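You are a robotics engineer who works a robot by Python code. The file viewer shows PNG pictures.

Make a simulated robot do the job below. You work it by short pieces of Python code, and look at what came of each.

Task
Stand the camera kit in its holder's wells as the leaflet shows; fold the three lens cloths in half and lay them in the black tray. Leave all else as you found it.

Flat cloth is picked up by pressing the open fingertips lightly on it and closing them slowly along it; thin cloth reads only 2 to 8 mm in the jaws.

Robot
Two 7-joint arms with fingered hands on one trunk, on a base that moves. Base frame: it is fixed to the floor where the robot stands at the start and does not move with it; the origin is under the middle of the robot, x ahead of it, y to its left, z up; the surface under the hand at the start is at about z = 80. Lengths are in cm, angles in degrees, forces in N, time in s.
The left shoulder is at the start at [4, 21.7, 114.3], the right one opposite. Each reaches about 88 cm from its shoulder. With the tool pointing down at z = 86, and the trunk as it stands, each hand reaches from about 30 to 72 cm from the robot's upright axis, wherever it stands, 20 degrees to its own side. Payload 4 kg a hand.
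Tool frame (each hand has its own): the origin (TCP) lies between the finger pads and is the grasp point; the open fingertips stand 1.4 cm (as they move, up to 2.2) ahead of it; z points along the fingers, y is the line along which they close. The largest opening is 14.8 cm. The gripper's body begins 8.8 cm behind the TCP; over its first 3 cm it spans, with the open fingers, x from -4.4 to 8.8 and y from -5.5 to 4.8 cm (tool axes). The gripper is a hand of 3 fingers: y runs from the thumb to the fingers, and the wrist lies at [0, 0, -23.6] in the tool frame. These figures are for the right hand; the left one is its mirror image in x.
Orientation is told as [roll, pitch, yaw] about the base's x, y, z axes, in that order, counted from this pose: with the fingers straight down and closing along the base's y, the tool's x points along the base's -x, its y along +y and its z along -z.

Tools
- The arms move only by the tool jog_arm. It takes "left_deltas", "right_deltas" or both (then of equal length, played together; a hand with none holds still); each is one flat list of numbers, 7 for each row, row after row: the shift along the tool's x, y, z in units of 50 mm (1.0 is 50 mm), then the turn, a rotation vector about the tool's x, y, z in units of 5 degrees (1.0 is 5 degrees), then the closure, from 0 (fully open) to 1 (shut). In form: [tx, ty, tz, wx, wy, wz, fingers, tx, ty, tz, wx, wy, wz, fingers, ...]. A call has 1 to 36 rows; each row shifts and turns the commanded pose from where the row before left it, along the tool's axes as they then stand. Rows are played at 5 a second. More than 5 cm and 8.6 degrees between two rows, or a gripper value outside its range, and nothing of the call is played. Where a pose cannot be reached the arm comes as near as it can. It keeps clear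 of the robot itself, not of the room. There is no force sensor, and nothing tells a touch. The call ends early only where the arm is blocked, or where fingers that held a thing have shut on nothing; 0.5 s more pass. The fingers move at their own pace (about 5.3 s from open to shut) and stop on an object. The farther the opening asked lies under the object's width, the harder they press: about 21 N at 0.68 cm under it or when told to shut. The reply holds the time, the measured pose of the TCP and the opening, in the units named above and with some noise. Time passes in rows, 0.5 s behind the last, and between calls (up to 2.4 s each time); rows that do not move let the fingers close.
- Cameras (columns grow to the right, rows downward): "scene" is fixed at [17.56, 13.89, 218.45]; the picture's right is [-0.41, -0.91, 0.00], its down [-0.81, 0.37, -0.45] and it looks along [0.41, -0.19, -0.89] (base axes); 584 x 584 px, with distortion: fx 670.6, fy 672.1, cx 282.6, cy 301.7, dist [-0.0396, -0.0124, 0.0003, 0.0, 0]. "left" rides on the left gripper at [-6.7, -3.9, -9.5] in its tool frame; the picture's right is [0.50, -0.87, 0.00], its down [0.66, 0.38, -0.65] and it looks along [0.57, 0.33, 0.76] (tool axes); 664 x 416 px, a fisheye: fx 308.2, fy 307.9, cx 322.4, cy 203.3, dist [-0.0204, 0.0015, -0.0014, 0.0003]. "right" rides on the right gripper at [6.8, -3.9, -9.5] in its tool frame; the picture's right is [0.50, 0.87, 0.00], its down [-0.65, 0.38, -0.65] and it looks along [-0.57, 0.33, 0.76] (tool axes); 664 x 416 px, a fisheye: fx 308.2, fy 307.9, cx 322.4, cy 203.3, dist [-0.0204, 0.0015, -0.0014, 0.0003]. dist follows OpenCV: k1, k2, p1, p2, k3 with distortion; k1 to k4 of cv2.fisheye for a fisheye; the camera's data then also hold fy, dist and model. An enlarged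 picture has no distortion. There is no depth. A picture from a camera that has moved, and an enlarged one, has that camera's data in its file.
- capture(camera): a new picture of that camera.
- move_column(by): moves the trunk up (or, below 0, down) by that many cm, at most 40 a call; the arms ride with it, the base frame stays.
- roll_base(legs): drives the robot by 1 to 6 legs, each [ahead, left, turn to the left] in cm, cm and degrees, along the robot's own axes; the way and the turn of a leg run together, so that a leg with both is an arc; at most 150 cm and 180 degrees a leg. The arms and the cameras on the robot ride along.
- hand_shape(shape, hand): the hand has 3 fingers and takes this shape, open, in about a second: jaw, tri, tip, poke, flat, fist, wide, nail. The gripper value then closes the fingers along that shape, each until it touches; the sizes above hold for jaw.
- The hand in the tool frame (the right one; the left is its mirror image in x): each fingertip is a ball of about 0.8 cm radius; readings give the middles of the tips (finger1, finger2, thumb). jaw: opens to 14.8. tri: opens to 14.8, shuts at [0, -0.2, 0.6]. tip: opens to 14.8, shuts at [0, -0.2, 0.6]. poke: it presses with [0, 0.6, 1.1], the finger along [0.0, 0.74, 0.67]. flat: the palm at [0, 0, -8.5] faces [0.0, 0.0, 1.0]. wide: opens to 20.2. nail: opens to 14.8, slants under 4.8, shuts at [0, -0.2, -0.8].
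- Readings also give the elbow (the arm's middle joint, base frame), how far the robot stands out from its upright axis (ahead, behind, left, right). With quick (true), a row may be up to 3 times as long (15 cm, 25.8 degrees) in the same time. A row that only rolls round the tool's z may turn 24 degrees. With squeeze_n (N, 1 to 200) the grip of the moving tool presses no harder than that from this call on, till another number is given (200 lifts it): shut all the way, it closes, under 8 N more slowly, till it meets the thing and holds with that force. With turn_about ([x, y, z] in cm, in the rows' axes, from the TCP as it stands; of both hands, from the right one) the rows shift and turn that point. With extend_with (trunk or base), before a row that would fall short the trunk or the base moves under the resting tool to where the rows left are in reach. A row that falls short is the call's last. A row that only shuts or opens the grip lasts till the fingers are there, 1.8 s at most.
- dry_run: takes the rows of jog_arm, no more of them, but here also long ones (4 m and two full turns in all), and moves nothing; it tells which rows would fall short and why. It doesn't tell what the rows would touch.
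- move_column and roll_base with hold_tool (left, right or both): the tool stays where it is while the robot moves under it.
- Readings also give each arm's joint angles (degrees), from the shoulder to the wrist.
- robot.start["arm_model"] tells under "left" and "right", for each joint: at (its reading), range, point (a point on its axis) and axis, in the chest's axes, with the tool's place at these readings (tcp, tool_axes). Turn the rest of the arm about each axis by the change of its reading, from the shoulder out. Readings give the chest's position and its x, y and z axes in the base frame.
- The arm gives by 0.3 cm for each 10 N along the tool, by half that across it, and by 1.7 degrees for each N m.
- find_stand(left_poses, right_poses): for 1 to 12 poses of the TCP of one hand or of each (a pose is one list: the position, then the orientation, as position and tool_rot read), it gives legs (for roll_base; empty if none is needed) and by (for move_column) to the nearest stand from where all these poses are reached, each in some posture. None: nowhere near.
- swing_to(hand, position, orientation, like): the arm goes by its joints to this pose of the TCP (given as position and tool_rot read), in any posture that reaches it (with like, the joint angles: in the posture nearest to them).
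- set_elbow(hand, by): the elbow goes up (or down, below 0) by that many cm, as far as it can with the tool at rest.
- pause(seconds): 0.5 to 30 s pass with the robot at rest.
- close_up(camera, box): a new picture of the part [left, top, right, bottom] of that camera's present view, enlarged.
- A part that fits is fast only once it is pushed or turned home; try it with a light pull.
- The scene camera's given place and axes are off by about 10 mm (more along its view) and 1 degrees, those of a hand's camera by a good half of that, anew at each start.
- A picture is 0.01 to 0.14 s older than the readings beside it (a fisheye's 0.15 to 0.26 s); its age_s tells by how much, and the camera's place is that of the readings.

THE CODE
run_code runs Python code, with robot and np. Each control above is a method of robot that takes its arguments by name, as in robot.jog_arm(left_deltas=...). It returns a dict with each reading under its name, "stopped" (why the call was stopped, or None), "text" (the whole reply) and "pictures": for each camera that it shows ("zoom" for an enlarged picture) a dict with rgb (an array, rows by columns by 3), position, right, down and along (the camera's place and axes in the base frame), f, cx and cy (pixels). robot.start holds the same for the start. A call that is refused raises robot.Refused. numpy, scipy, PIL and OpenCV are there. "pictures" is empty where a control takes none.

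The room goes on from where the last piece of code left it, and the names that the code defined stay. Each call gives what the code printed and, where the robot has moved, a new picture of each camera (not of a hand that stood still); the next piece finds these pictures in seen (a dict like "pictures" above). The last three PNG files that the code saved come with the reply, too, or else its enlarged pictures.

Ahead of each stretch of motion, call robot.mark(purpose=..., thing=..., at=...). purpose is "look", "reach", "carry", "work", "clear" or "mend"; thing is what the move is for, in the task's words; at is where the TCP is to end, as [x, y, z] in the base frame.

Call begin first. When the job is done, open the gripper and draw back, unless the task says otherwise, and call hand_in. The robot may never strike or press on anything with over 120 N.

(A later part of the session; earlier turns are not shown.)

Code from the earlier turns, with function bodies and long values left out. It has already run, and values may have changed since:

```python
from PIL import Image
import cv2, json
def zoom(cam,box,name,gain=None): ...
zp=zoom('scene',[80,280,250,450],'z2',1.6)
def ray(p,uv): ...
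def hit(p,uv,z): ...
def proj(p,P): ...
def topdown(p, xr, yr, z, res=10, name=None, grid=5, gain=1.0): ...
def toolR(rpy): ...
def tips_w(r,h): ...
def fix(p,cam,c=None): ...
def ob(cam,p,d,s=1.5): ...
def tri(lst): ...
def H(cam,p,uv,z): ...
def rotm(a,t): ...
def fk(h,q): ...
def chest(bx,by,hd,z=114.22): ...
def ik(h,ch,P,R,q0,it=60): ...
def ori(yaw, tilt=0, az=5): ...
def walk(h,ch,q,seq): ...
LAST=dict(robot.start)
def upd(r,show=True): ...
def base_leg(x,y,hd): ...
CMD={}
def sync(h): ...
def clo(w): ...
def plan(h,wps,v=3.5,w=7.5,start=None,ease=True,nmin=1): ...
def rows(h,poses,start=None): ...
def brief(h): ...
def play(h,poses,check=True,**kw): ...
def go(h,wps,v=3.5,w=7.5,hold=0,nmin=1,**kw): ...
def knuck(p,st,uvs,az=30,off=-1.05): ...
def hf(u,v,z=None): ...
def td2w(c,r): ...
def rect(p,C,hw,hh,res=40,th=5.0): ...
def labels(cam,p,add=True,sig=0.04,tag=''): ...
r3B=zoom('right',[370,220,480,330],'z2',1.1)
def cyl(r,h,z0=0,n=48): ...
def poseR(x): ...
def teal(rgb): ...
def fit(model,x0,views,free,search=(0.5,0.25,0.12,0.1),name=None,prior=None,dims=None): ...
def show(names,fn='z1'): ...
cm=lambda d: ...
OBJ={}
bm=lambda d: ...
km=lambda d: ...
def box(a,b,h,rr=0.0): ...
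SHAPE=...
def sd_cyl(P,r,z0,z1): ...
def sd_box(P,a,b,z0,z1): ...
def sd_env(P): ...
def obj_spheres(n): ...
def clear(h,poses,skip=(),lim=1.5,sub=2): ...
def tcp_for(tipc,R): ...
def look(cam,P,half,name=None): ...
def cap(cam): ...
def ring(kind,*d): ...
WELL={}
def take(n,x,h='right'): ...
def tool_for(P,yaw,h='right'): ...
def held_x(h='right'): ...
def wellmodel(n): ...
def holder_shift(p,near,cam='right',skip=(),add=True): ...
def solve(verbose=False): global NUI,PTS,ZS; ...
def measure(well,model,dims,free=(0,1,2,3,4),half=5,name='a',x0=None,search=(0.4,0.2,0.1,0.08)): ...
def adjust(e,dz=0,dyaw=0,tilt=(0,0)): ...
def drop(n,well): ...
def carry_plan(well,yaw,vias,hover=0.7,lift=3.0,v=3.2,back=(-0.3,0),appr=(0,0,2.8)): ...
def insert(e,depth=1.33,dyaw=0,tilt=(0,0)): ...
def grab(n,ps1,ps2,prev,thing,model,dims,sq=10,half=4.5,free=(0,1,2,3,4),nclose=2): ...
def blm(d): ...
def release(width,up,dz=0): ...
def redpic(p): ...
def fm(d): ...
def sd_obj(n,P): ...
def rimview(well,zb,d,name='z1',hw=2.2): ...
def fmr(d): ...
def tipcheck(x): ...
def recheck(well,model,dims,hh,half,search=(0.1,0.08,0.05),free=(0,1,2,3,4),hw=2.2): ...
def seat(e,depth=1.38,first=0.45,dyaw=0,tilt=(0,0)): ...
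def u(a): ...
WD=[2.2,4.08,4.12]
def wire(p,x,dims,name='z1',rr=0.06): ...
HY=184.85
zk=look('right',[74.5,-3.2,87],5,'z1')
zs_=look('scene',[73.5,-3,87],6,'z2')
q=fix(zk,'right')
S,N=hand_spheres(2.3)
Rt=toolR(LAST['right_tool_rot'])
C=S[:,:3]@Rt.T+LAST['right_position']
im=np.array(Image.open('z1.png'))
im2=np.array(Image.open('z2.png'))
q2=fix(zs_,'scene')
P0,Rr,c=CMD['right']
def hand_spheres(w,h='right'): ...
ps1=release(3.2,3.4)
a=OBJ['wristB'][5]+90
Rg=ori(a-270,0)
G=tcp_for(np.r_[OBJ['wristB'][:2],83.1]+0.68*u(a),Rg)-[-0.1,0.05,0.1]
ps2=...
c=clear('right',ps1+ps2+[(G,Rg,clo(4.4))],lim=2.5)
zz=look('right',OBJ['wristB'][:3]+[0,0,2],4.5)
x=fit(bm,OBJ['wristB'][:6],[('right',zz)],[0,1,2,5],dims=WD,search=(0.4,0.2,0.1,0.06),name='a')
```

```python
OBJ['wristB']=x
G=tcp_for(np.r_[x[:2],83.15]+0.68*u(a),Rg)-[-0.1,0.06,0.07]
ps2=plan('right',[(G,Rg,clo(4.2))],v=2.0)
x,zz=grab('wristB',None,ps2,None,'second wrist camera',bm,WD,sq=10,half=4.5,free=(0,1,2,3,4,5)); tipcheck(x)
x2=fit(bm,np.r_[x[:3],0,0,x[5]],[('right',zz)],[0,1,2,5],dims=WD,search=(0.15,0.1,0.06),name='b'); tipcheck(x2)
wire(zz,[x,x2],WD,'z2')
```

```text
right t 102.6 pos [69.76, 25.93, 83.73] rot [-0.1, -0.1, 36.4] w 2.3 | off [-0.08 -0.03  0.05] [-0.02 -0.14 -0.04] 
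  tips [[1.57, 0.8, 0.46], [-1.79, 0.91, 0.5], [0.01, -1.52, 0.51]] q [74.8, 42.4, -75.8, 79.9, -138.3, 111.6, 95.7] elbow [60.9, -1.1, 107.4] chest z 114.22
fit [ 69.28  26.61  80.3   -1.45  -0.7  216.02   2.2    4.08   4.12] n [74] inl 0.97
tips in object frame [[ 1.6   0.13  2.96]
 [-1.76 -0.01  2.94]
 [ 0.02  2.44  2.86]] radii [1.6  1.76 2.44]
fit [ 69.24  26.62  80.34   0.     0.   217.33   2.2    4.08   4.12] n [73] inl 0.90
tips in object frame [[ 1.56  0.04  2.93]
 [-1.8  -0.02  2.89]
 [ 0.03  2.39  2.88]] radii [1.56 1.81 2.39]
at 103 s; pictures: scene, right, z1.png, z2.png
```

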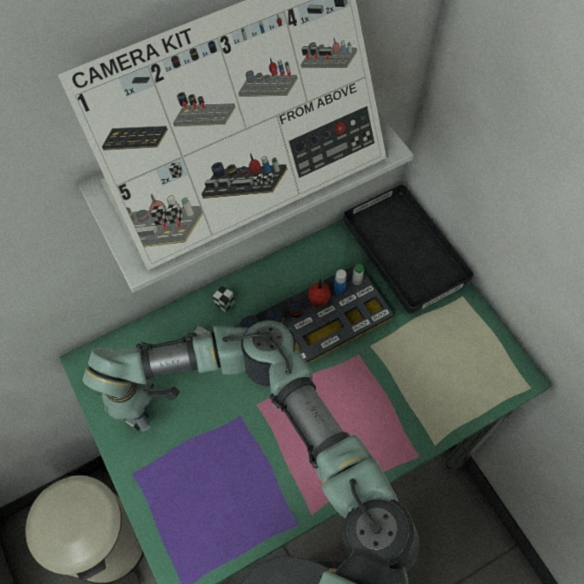

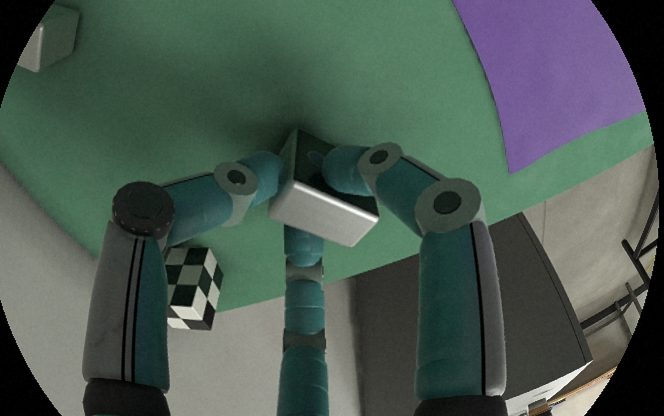

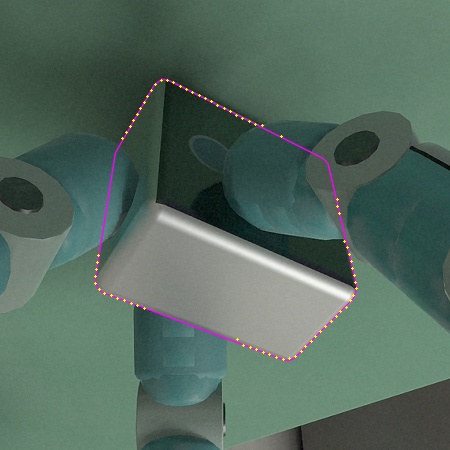

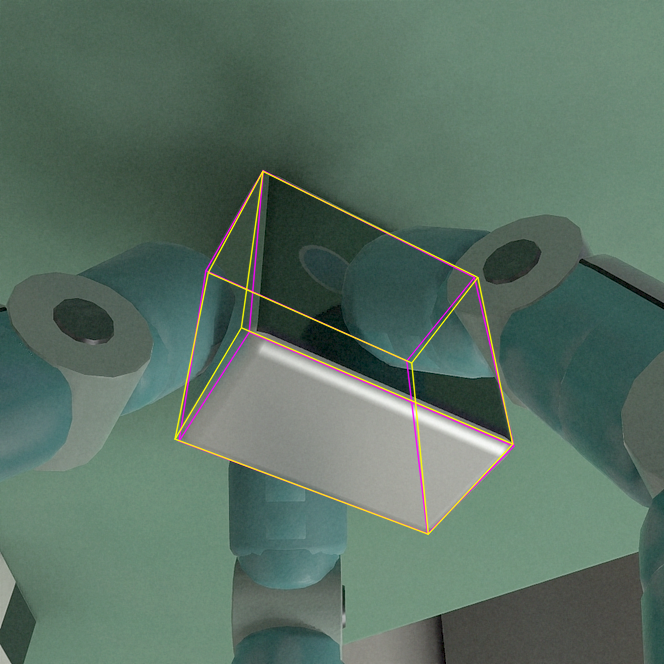

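```python
take('wristB',x)
ps=carry_plan('WRIST2',HY,[(66.5,6,89.3),(66.8,-6.5,89.0)],hover=0.4,appr=(-0.5,-0.2,1.2),lift=3.0,back=(-0.3,-1.2),v=3.5)
c=clear('right',ps,lim=2.5)
if min(v[0] for v in c.values())>0.3:
    robot.mark(purpose='carry',thing='second wrist camera',at=[70.1,-9.2,84.4])
    r=play('right',ps)
    x,e=recheck('WRIST2',bm,WD,2,4.5,search=(0.08,0.06,0.05),free=(0,1,2,3,4,5),hw=3.2); tipcheck(x)
    P0,Rr,c=CMD['right']; clear('right',[(P0+[0,0,-1.75],Rr,c)],lim=1.5)
```

```text
clearance {'table/load': (1.04, 'load', 0), 'holder/load': (0.35, 'load', 15), 'holder': (2.2, 'f270.0', 13), 'medium': (1.79, 'f150.1', 13), 'wristA/load': (0.38, 'load', 11)} rows 16
right t 106.7 pos [70.24, -9.5, 86.15] rot [1.3, -0.3, 5.2] w 2.22 | off [-0.06 -0.05  0.1 ] [-0.19  0.07 -0.03] 
  tips [[1.57, 0.96, 0.65], [-1.68, 1.13, 0.56], [0.01, -1.52, 0.51]] q [60.3, 93.5, -70.4, 102.3, -118.0, 93.8, 108.2] elbow [50.5, -29.8, 114.9] chest z 114.22
lB(-0.03,0.04)  lF(-0.03,0.03)  lW1(-0.08,-0.07)  lW2(-0.05,0.06)  DEPTH(-0.03,0.06)  BLOCK1(-0.04,0.08)
holder shift [-0.03  0.05 -0.02] n 6
expected [ 0.09 -0.11  0.41]
fit [  70.22   -8.6    82.83   -0.63   -2.51 -175.94    2.2     4.08    4.12] n [64, 38] inl 0.95
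e [ 0.13 -0.13  0.49]
tips in object frame [[ 1.51 -0.01  2.75]
 [-1.73 -0.24  2.73]
 [-0.1   2.44  2.74]] radii [1.51 1.75 2.45]
clearance {'table/load': (0.85, 'load', 0), 'holder/load': (-0.9, 'load', 0), 'holder': (0.45, 'f270.0', 0), 'medium': (1.13, 'f150.1', 0)} rows 1
at 107 s; pictures: scene, right, z1.png, z2.png
```

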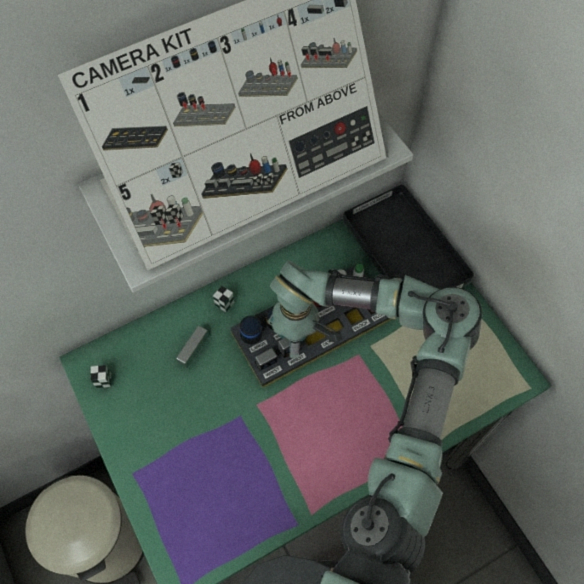

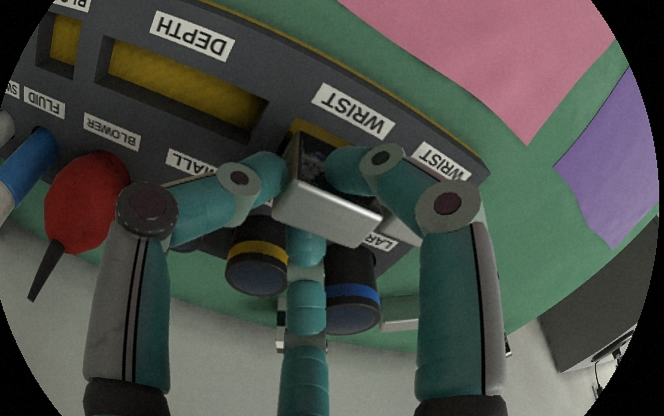

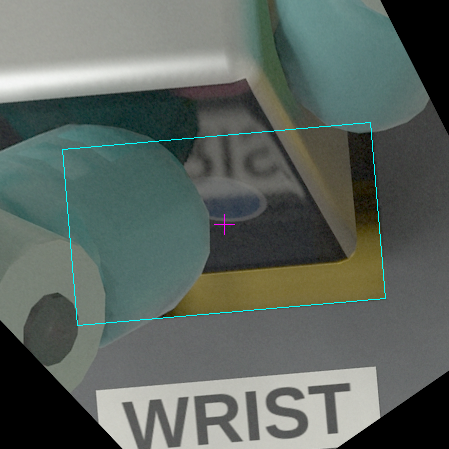

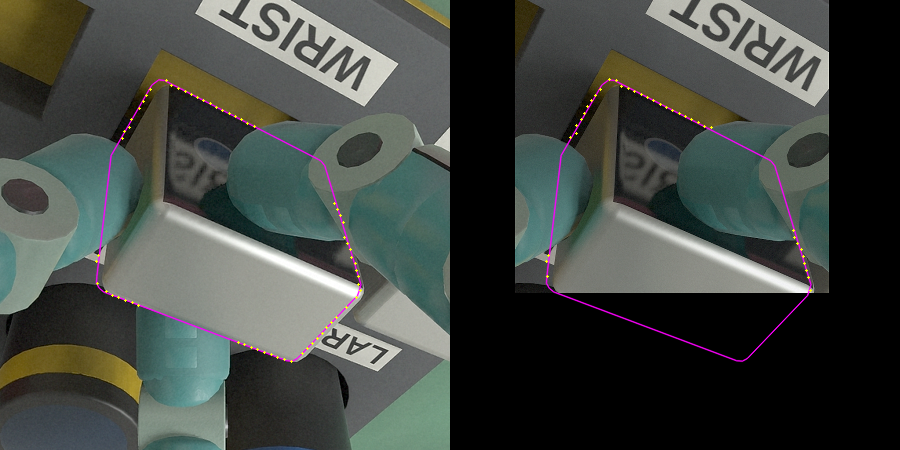

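```python
d=np.array([-0.03,0.05,-0.02])
zz=look('right',held_x()[:3]+[0,0,2],4.5); zb=look('right',WELL['WRIST2'][:3],3.2)
x=fit(bm,np.r_[WELL['WRIST2'][:3]+d+[0.22,0.03,0.45],0,-2,184.5],[('right',zz),('right',zb)],[0,1,2,3,4,5],dims=WD,search=(0.08,0.06,0.05),name='a'); show('a','z2'); print(x[:3]-WELL['WRIST2'][:3]-d); tipcheck(x)
wire(zz,[x],WD,'z1')
```

```text
fit [ 70.25  -8.41  82.7   -0.3   -0.98 184.36   2.2    4.08   4.12] n [65, 38] inl 0.96
[0.17 0.06 0.36]
tips in object frame [[ 1.63  0.16  2.84]
 [-1.62 -0.06  2.9 ]
 [ 0.03  2.62  2.89]] radii [1.64 1.62 2.62]
at 107 s; pictures: z2.png, z1.png
```

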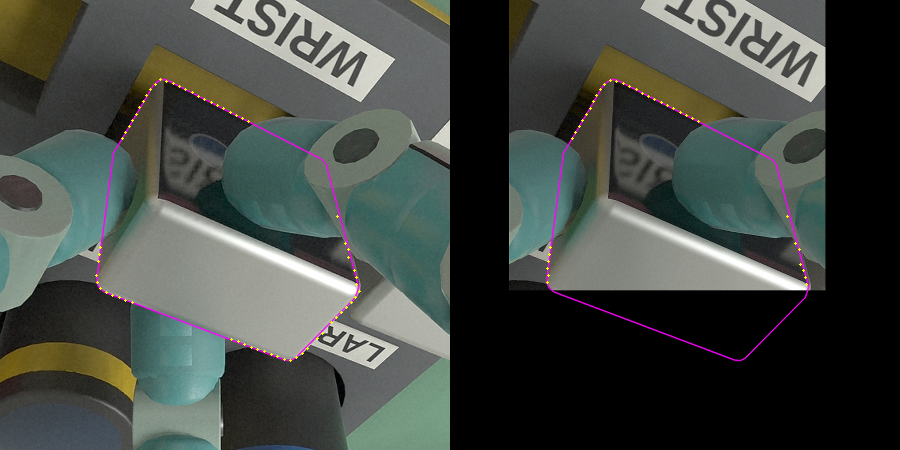

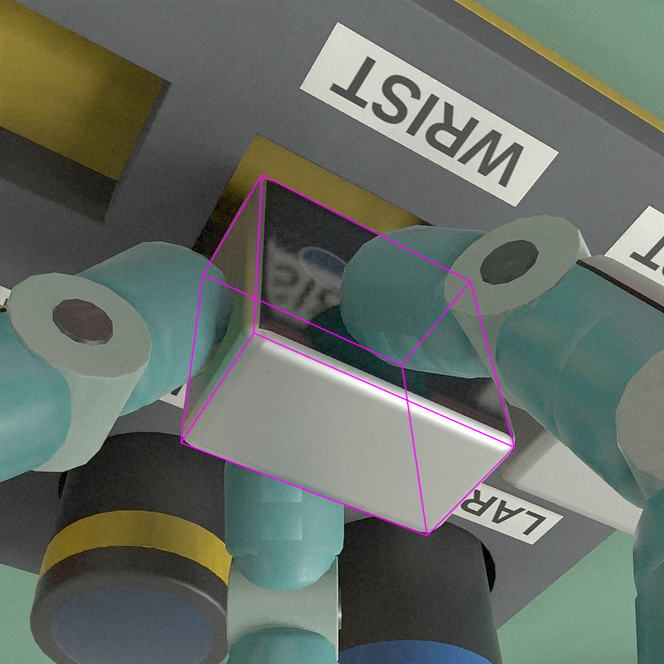

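```python
take('wristB',x)
def seat(e,depth=1.35,first=0.45,dyaw=0,tilt=(0,0)):
    off0=LAST['right_position'][2]-CMD['right'][0][2]
    ps=[adjust(e,-dz,dyaw,tilt) for dz in [max(e[2]-0.3,0),max(e[2]-0.15,0),e[2]+0.1,e[2]+first]]
    play('right',ps)
    lag=LAST['right_position'][2]-CMD['right'][0][2]-off0
    print('lag',lag)
    if lag>0.2: print('CONTACT'); return False
    P0,Rr,c=CMD['right']; k=depth-first
    play('right',[(P0-[0,0,k*0.55],Rr,c),(P0-[0,0,k],Rr,c)]); return True
ok=seat([0.18,0.05,0.36],depth=1.35,dyaw=0.4,tilt=(-0.2,-0.8))
zz=look('right',held_x()[:3]+[0,0,2],5,'z1'); print(held_x())
```

```text
right t 107.8 pos [70.14, -9.56, 85.62] rot [1.9, 0.5, 5.7] w 2.24 | off [-0.04 -0.05  0.38] [0.13 0.13 0.07] 
  tips [[1.6, 0.89, 0.56], [-1.78, 1.0, 0.57], [0.01, -1.52, 0.51]] q [59.8, 93.3, -70.8, 101.2, -116.6, 92.9, 107.0] elbow [50.6, -29.7, 114.8] chest z 114.22
lag 0.28396118104492984
CONTACT
[  70.09   -8.44   82.18    0.23   -0.13 -175.14]
at 108 s; pictures: scene, right, z1.png
```

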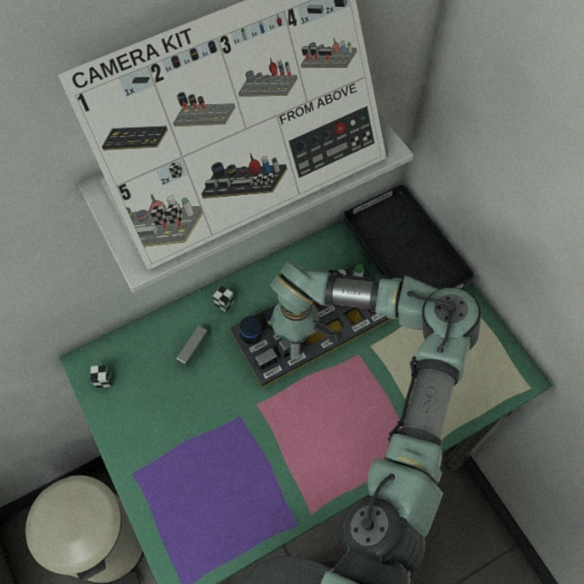

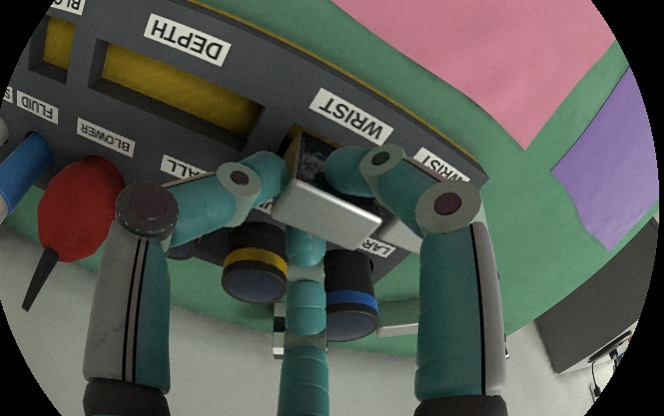

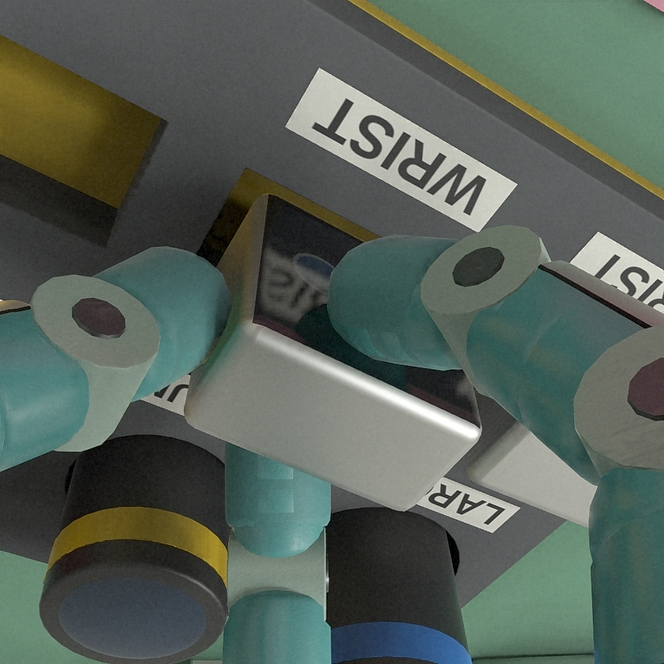

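```python
p=cap('right'); d=holder_shift(p,WELL['WRIST2'][:3],skip=['WRIST2'],add=False)
zb=look('right',WELL['WRIST2'][:3]+[-0.5,-1,0],2.6)
def rimview2(well,zb,d,hw,hh,res=150,name='z1',off=(0,0)):
    q=fix(zb,'right'); C=WELL[well][:3]+d+rotm([0,0,1],4.85)@[off[0],off[1],0]; im,w=rect(q,C,hw,hh,res=res,th=4.85)
    im=(255*(im/255.)**0.5).astype(np.uint8); cy,cx=im.shape[0]//2+off[0]*res,im.shape[1]//2+off[1]*res
    m=wellmodel(well)
    for k,col in ((0,(0,255,255)),(0.16,(255,0,255))):
        mm=m-np.sign(m)*k
        cv2.polylines(im,[np.int32(np.c_[cx-mm[:,1]*res,cy-mm[:,0]*res])],True,col,1)
    Image.fromarray(im).save(name+'.png')
rimview2('WRIST2',zb,d,3,2)
x=fit(bm,held_x()+[0.1,0.1,0.1,0,0,0],[('right',zz),('right',zb)],[0,1,2,3,4,5],dims=WD,search=(0.1,0.06,0.05),name='a'); show('a','z2'); print(x[:3]-WELL['WRIST2'][:3]-d); tipcheck(x)
zs_=look('scene',[70,-7,83],5,'z3')
```

```text
lB(-0.14,0.03)  lF(-0.16,0.08)  lW2(-0.07,-0.08)  lD(-0.07,-0.01)  DEPTH(-0.10,0.06)
holder shift [-0.03 -0.02 -0.13] n 5
fit [  70.06   -8.35   82.25    1.67    0.61 -174.67    2.2     4.08    4.12] n [56, 21] inl 0.99
[-0.03  0.2   0.02]
tips in object frame [[ 1.67  0.23  2.85]
 [-1.71  0.1   2.84]
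 [ 0.06  2.63  2.89]] radii [1.68 1.72 2.63]
at 108 s; pictures: z1.png, z2.png, z3.png
```

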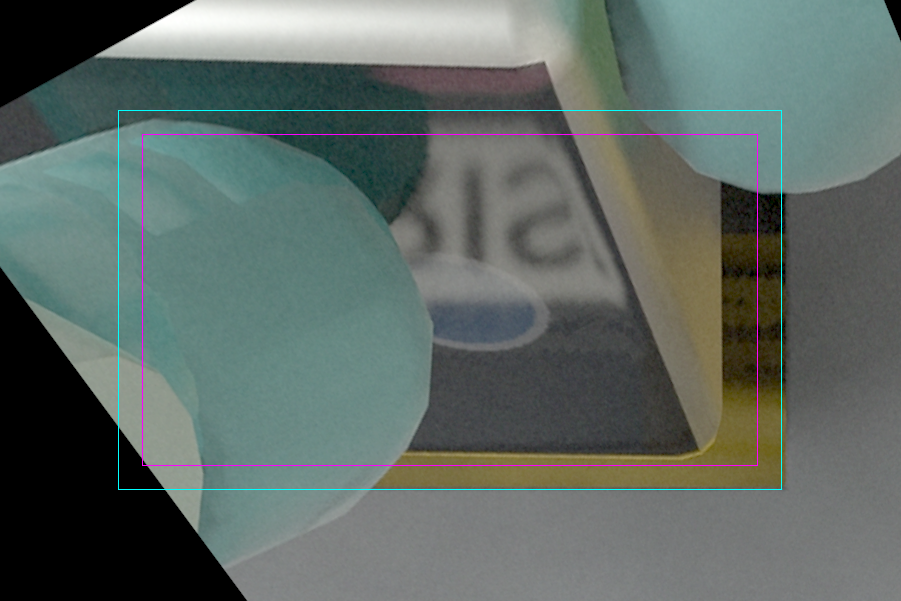

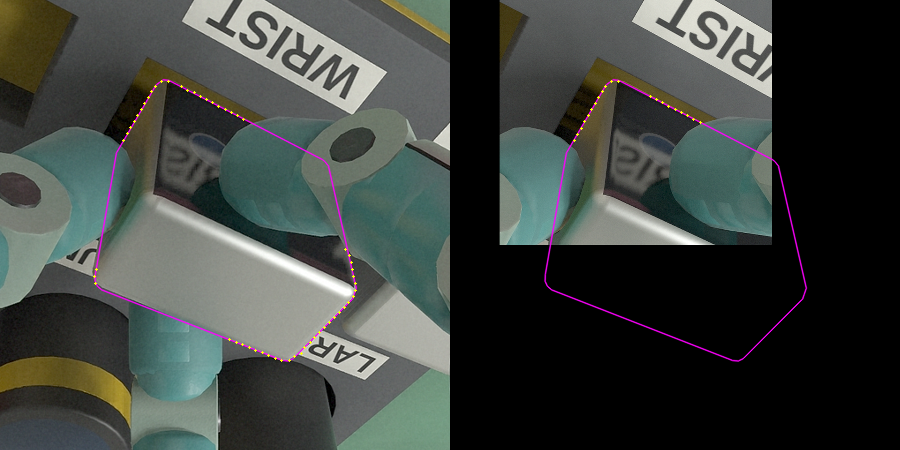

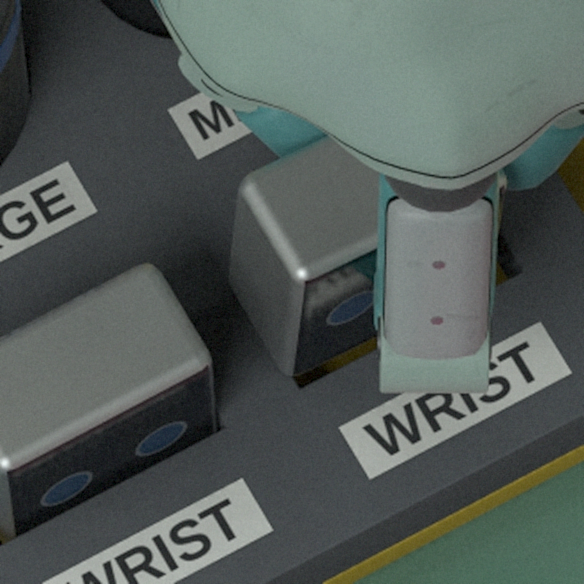

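```python
take('wristB',x)
robot.mark(purpose='mend',thing='second wrist camera',at=[70.1,-9.8,84.4])
P0,Rr,c=CMD['right']; s=-0.24*u(94.85)
off0=0.1
play('right',[(P0+[0,0,0.42],Rr,c),(P0+s+[0,0,0.5],Rr,c),(P0+s+[0,0,0.4],Rr,c),(P0+s+[0,0,0.1],Rr,c),(P0+s+[0,0,-0.15],Rr,c)])
lag=LAST['right_position'][2]-CMD['right'][0][2]-off0; print(lag)
if lag<0.2:
    P0,Rr,c=CMD['right']; robot.mark(purpose='carry',thing='second wrist camera',at=[70.1,-9.8,84.4])
    play('right',[(P0-[0,0,0.45],Rr,c),(P0-[0,0,0.8],Rr,c)])
zz=look('right',held_x()[:3]+[0,0,2],5,'z1'); print(held_x())
```

```text
right t 109.4 pos [70.12, -9.76, 85.19] rot [1.8, 0.6, 5.7] w 2.26 | off [-0.08 -0.01  0.1 ] [0.02 0.22 0.07] 
  tips [[1.6, 0.89, 0.56], [-1.78, 1.0, 0.57], [0.01, -1.52, 0.51]] q [59.2, 93.4, -71.1, 101.1, -116.3, 92.0, 107.2] elbow [50.5, -29.7, 114.8] chest z 114.22
-8.95276691040281e-06
right t 110.3 pos [70.14, -9.77, 84.44] rot [1.8, 0.6, 5.7] w 2.13 | off [-0.06 -0.02  0.15] [0.02 0.22 0.07] 
  tips [[1.56, 0.97, 0.6], [-1.74, 0.99, 0.51], [0.01, -1.52, 0.51]] q [58.6, 93.1, -71.8, 100.8, -115.9, 90.3, 107.8] elbow [50.6, -29.6, 114.7] chest z 114.22
[  70.05   -8.56   81.07    1.56    0.7  -174.68]
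at 110 s; pictures: scene, right, z1.png
```

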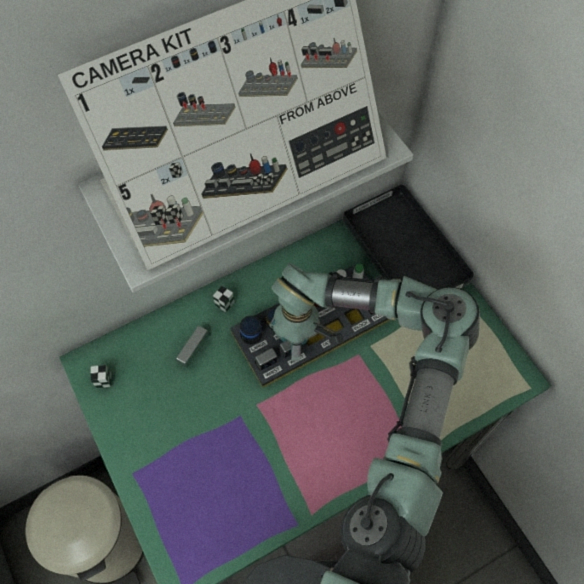

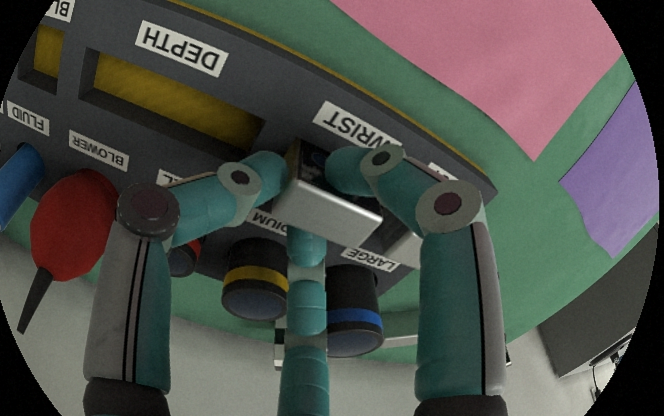

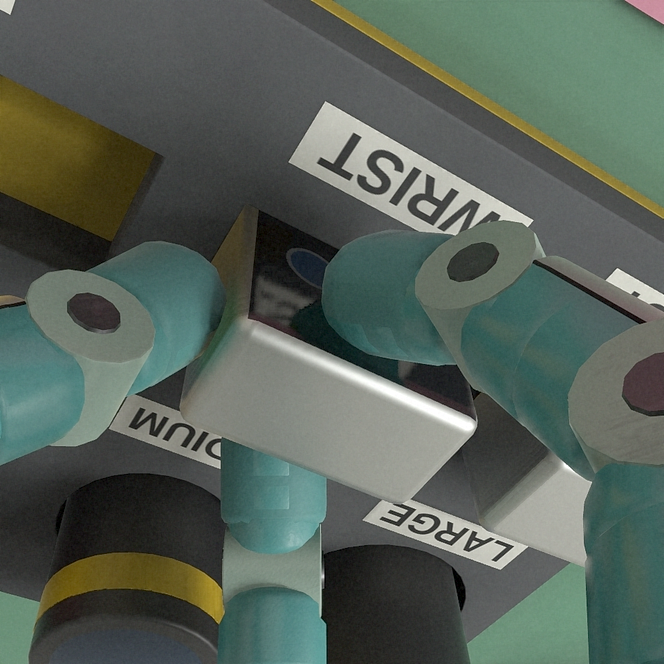

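```python
drop('wristB','WRIST2')
ps1=release(3.8,3.8)
OBJ['depth']=fit(bm,np.r_[OBJ['depth'][:2],80.12,0,0,36.3],[('scene',zp),('right',r3B)],[0,1,5,6,7,8],dims=[2.42,8.92,2.95])
a=OBJ['depth'][5]
Rg=ori(a-30,0); G=tcp_for(np.r_[OBJ['depth'][:2],82.5]-0.6*u(a),Rg)-[-0.1,0.03,0.08]
ps2=plan('right',[(ps1[-1][0]+[0.3,2.2,1.6],None,clo(4.4)),(G+[-3,-5,6.8],Rg,clo(6.2)),(G+[0,0,3.0],Rg,clo(6.2))],v=3.5,start=ps1[-1])
c=clear('right',ps1+ps2+[(G,Rg,clo(5.8))],lim=2.5)
if min(v[0] for v in c.values())>0.1:
    robot.mark(purpose='clear',thing='second wrist camera',at=[float(v) for v in ps1[-1][0]]); play('right',ps1)
    robot.mark(purpose='reach',thing='depth camera',at=[float(v) for v in G]); play('right',ps2+[ps2[-1]])
    zz=look('right',OBJ['depth'][:3]+[0,0,1.5],6.5)
    x=fit(bm,OBJ['depth'][:6],[('right',zz)],[0,1,2,5,7],dims=list(OBJ['depth'][6:]),search=(0.4,0.2,0.1,0.06),name='a'); show('a')
```

```text
fit [79.8  10.41 80.12  0.    0.   36.32  2.43  8.93  2.93] n [117, 118] inl 0.85
clearance {'table': (1.47, 'f30.0', 12), 'holder': (0.41, 'f270.0', 0), 'large': (1.4, 'f270.0', 7), 'medium': (0.92, 'f150.1', 0), 'depth': (0.26, 'f30.0', 12), 'wristB': (0.29, 'f150.0', 0)} rows 13
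right t 112.3 pos [70.09, -9.75, 88.21] rot [1.8, 0.6, 5.7] w 3.82 | off [-0.11 -0.    0.12] [0.02 0.22 0.07] 
  tips [[2.34, 1.36, 0.6], [-2.33, 1.32, 0.47], [-0.05, -2.66, 0.65]] q [60.6, 94.2, -67.3, 101.8, -117.9, 98.7, 104.4] elbow [50.2, -30.1, 115.3] chest z 114.22
right t 114.7 pos [79.33, 10.0, 86.15] rot [-0.2, 0.1, 6.1] w 6.22 | off [-0.09 -0.03  0.13] [-0.21  0.08 -0.22] 
  tips [[3.4, 1.87, 0.6], [-3.3, 1.91, 0.48], [-0.01, -3.96, 0.61]] q [72.7, 58.1, -68.6, 72.0, -138.6, 114.4, 100.4] elbow [60.4, -11.1, 109.0] chest z 114.27
fit [79.88 10.58 80.04  0.    0.   36.43  2.43  8.83  2.93] n [94] inl 0.98
at 115 s; pictures: scene, right, z1.png
```

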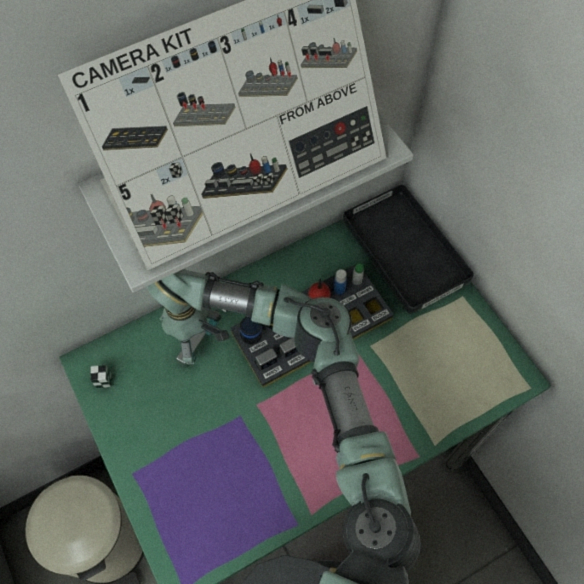

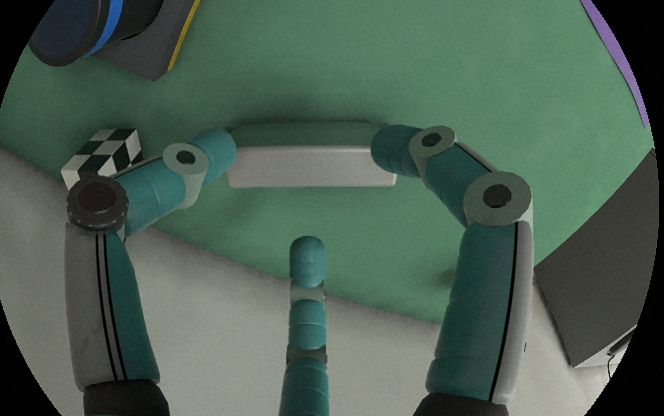

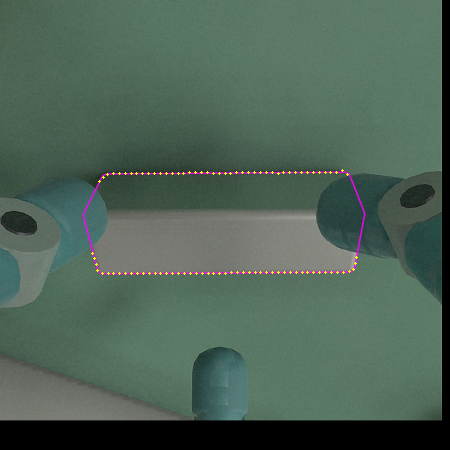

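```python
DD=[2.4,8.89,2.9]; SHAPE['depth']=('x',*DD)
x=fit(bm,np.r_[x[:2],80.13,0,0,x[5]],[('right',zz)],[0,1,5,8],dims=DD,search=(0.15,0.1,0.06)); OBJ['depth']=x
G=tcp_for(np.r_[x[:2],82.42]-0.62*u(a),Rg)-[-0.09,-0.03,0.1]
ps2=plan('right',[(G,Rg,clo(6.0))],v=2.0)
x,zz=grab('depth',None,ps2,None,'depth camera',bm,DD,sq=12,half=6.5,free=(0,1,2,3,4,5),nclose=3); tipcheck(x)
x2=fit(bm,np.r_[x[:3],0,0,x[5]],[('right',zz)],[0,1,2,5],dims=DD,search=(0.15,0.1,0.06),name='b'); tipcheck(x2)
wire(zz,[x,x2],DD,'z2')
```

```text
fit [79.79 10.6  80.13  0.    0.   36.41  2.4   8.89  2.94] n [92] inl 0.97
right t 118.7 pos [79.37, 10.25, 82.98] rot [-0.2, 0.1, 6.1] w 3.01 | off [-0.01 -0.01  0.06] [-0.21  0.08 -0.22] 
  tips [[1.43, 0.41, 0.3], [-2.27, 1.35, 0.53], [0.02, -1.81, 0.43]] q [68.7, 56.9, -67.4, 70.5, -138.0, 110.0, 102.2] elbow [60.2, -10.6, 107.4] chest z 114.27
fit [79.89 10.54 80.39  0.86  2.6  40.83  2.4   8.89  2.9 ] n [69] inl 0.88
tips in object frame [[-1.58  1.37  2.2 ]
 [ 2.    0.03  2.1 ]
 [-1.69 -1.26  2.18]] radii [2.09 2.   2.11]
fit [79.91 10.53 80.42  0.    0.   38.37  2.4   8.89  2.9 ] n [68] inl 0.82
tips in object frame [[-1.59  1.22  2.26]
 [ 2.04  0.04  2.02]
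 [-1.59 -1.41  2.14]] radii [2.01 2.04 2.12]
at 119 s; pictures: scene, right, z1.png, z2.png
```

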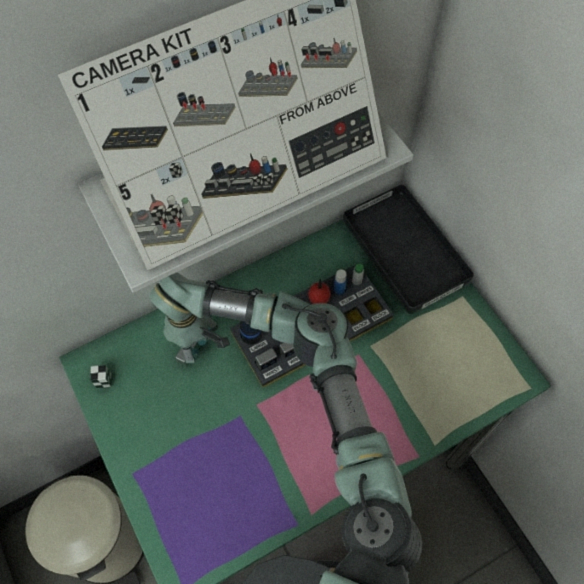

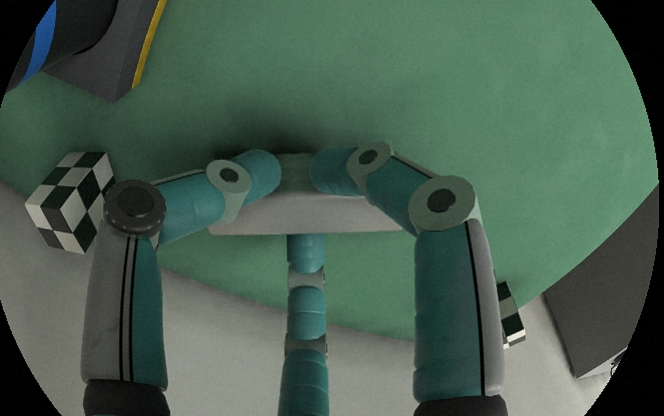

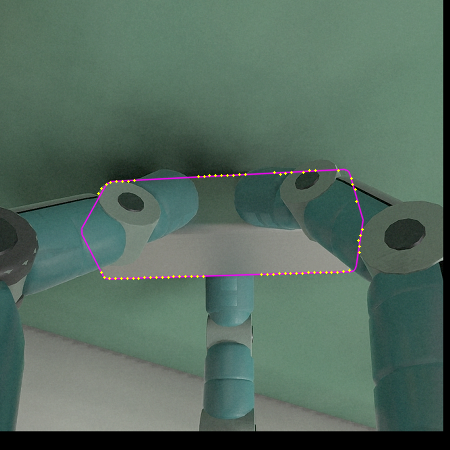

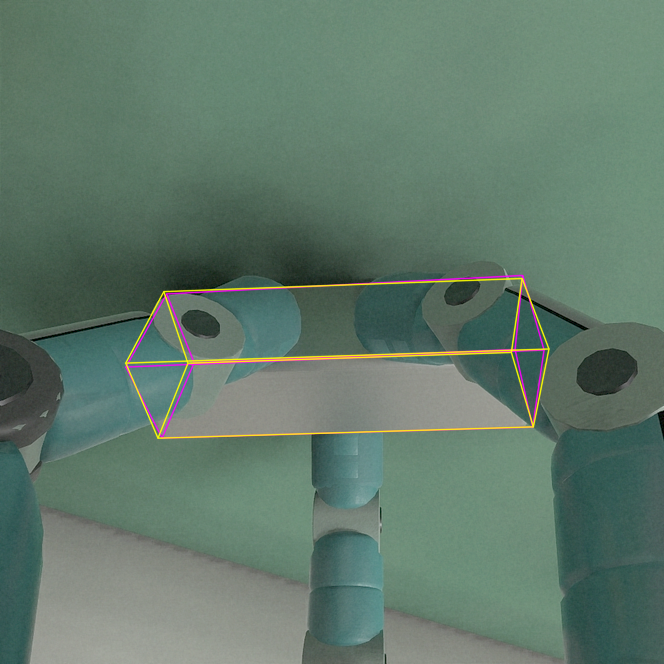

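```python
take('depth',x2)
ps=carry_plan('DEPTH',HY,[(73,5,89.6),(67.5,-5,89.6),(68.5,-14.5,88.6)],hover=0.6,appr=(-0.2,0.1,1.2),lift=3.5,back=(-0.6,-0.1),v=3.3)
c=clear('right',ps,lim=2.5)
print(robot.dry_run(right_deltas=rows('right',ps))['text'])
```

```text
clearance {'table/load': (1.26, 'load', 0), 'table': (2.33, 'f30.0', 0), 'holder/load': (0.55, 'load', 25), 'holder': (1.6, 'f150.0', 23), 'large/load': (2.42, 'load', 11), 'wristA/load': (1.84, 'load', 17), 'wristB/load': (0.68, 'load', 21), 'wristB': (2.41, 'f270.0', 20), 'blower': (1.35, 'f30.1', 23)} rows 26
every row is in reach
right fingertips at the last pose, as now bent (base frame): [[72.6, -17.9, 85.2], [68.9, -17.0, 84.9], [72.4, -15.2, 85.1]]
at 119 s; pictures: scene
```

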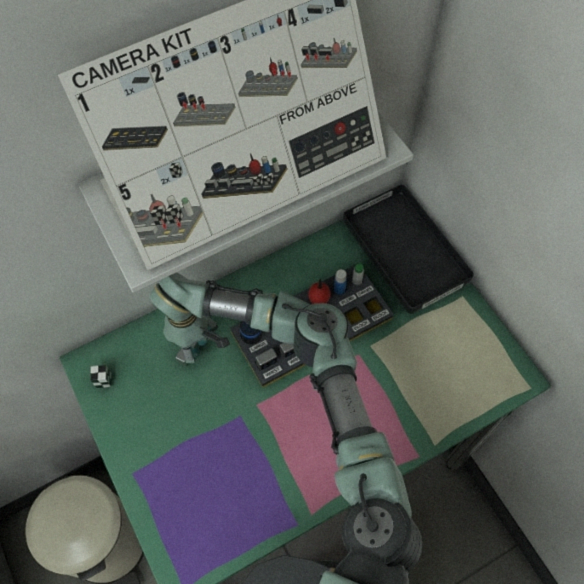

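```python
ps=carry_plan('DEPTH',HY,[(73,5,89.6),(67.5,-6,89.6),(68.8,-16.2,88.8)],hover=0.6,appr=(-0.2,-0.2,1.2),lift=3.5,back=(-0.6,-0.1),v=3.3)
c=clear('right',ps,lim=2.0)
P0,Rr,cc=ps[-1]; old=CMD['right']; CMD['right']=list(ps[-1]); clear('right',[(P0-[0,0,1.8],Rr,cc)],lim=2); CMD['right']=old
robot.mark(purpose='carry',thing='depth camera',at=[71.4,-16.7,83.8])
r=play('right',ps)
p=cap('right'); d=holder_shift(p,WELL['DEPTH'][:3],skip=['DEPTH'],add=False)
zz=look('right',held_x()[:3]+[0,0,1.5],6.5); wire(zz,[held_x()],DD,'z1')
zs_=look('scene',held_x()[:3]+[0,0,1.5],6.5,'z2'); print(held_x())
```

```text
clearance {'table/load': (1.25, 'load', 0), 'holder/load': (0.55, 'load', 25), 'holder': (1.6, 'f150.0', 23), 'wristB/load': (1.36, 'load', 21), 'blower': (1.35, 'f30.1', 23)} rows 26
clearance {'table/load': (1.0, 'load', 0), 'holder/load': (-1.05, 'load', 0), 'holder': (-0.2, 'f150.0', 0), 'small': (1.95, 'f270.1', 0), 'wristB/load': (1.81, 'load', 0), 'blower': (1.08, 'f30.1', 0)} rows 1
right t 124.1 pos [71.53, -16.91, 85.56] rot [0.0, 0.2, 152.5] w 2.78 | off [-0.05 -0.07  0.15] [-0.22  0.   -0.08] 
  tips [[1.12, 0.14, 0.08], [-2.43, 1.21, 0.56], [-0.09, -1.59, 0.32]] q [68.0, 98.4, -81.1, 94.9, -115.3, 91.4, -50.5] elbow [48.2, -31.8, 115.5] chest z 114.15
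lM(0.06,-0.05)  lS(0.05,0.03)  lB2(0.12,0.26)  BLOCK2(0.08,0.24)
holder shift [-0.01  0.08 -0.17] n 4
[  70.92  -16.86   83.     -0.22    0.   -175.23]
at 124 s; pictures: scene, right, z1.png, z2.png
```

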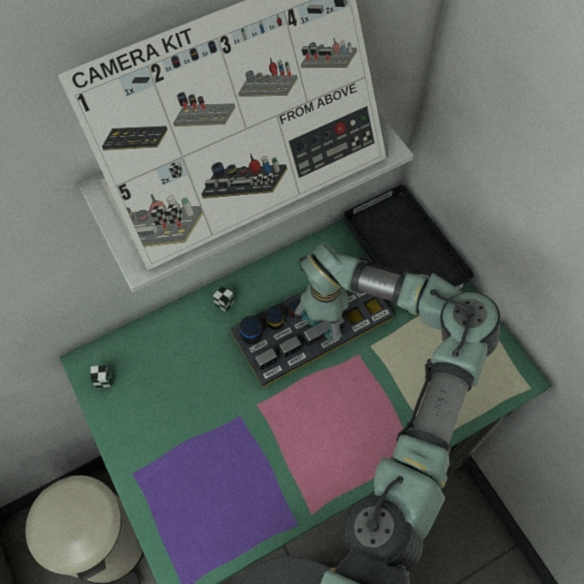

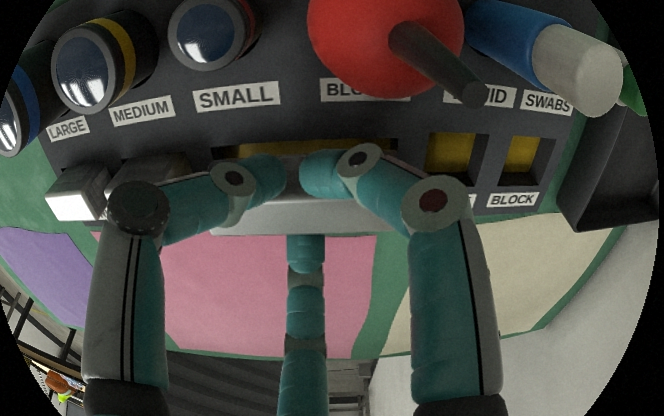

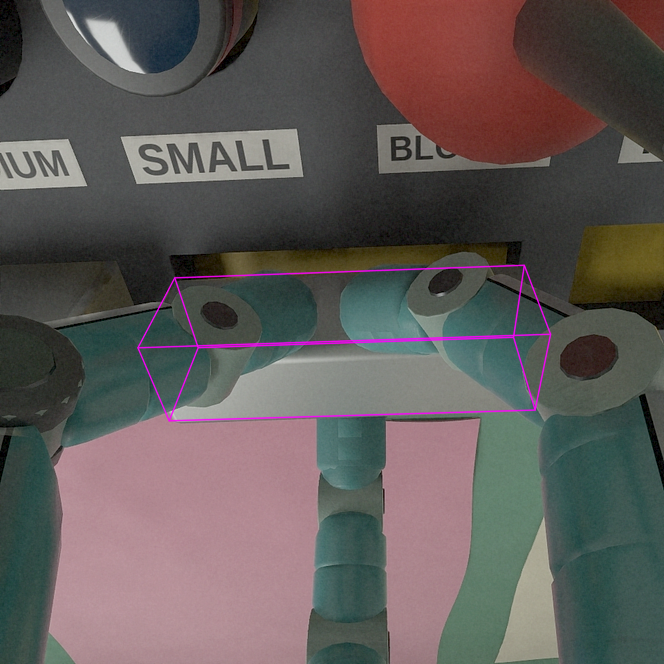

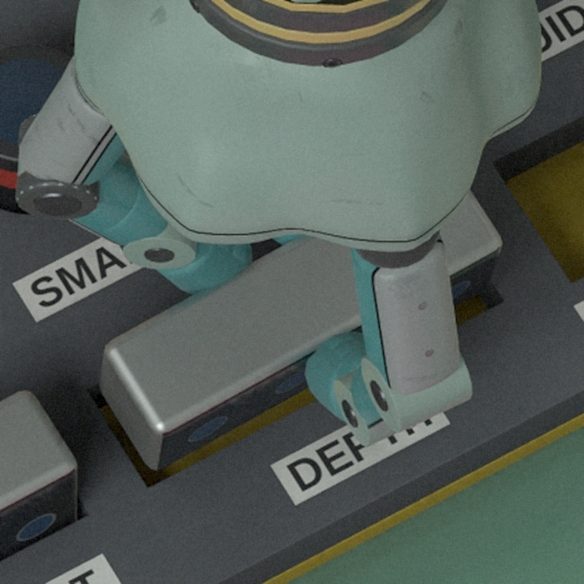

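```python
def shifted(p,d):
    q=dict(p); q['position']=np.array(p['position'])-d; return q
sh=look('scene',[72,-16,82.3],15); labels('scene',sh,add=False)
zs_=look('scene',held_x()[:3]+[0,0,1.5],6.5)
x=fit(bm,held_x()-np.r_[d,0,0,0],[('right',shifted(zz,d)),('scene',zs_)],[0,1,2,3,4,5],dims=DD,search=(0.2,0.1,0.06,0.05),name='a'); show('a','z2'); print(x[:3]-WELL['DEPTH'][:3])
tipcheck(x+np.r_[d,np.zeros(6)])
q=fix(zs_,'scene'); im=cv2.resize((255*(zs_['rgb']/255.)**0.6).astype(np.uint8),None,fx=2,fy=2,interpolation=cv2.INTER_CUBIC)
def boxwire(im,q,x,dims,col,k=2,rr=0.05):
    a,b,h=dims[:3]; C=np.array([[sx*(a/2-rr),sy*(b/2-rr),z] for z in(rr,h-rr) for sx,sy in((1,1),(1,-1),(-1,-1),(-1,1))])@poseR(x).T+x[:3]; uv=proj(q,C)*k+(k-1)/2
    for i,j in [(0,1),(1,2),(2,3),(3,0),(4,5),(5,6),(6,7),(7,4),(0,4),(1,5),(2,6),(3,7)]: cv2.line(im,tuple(np.int32(uv[i]*16)),tuple(np.int32(uv[j]*16)),col,1,cv2.LINE_AA,4)
boxwire(im,q,x,DD,(255,0,255))
cv2.polylines(im,[np.int32(np.round((proj(q,wellmodel('DEPTH')@poseR(WELL['DEPTH']).T+WELL['DEPTH'][:3])*2+.5)*16))],True,(0,255,255),1,cv2.LINE_AA,4)
Image.fromarray(im).save('z1.png')
```

```text
scene lM(-0.00,0.02) lW1(-0.00,0.02) lW2(-0.00,0.03) lB1(0.01,0.00)
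fit [  70.94  -16.89   83.26   -0.41    1.28 -175.21    2.4     8.89    2.9 ] n [71, 49] inl 0.75
[ 0.1  -0.11  0.9 ]
tips in object frame [[-1.41  0.88  2.42]
 [ 2.15 -0.12  1.85]
 [-1.32 -1.23  2.19]] radii [1.66 2.15 1.81]
at 124 s; pictures: z2.png, z1.png
```

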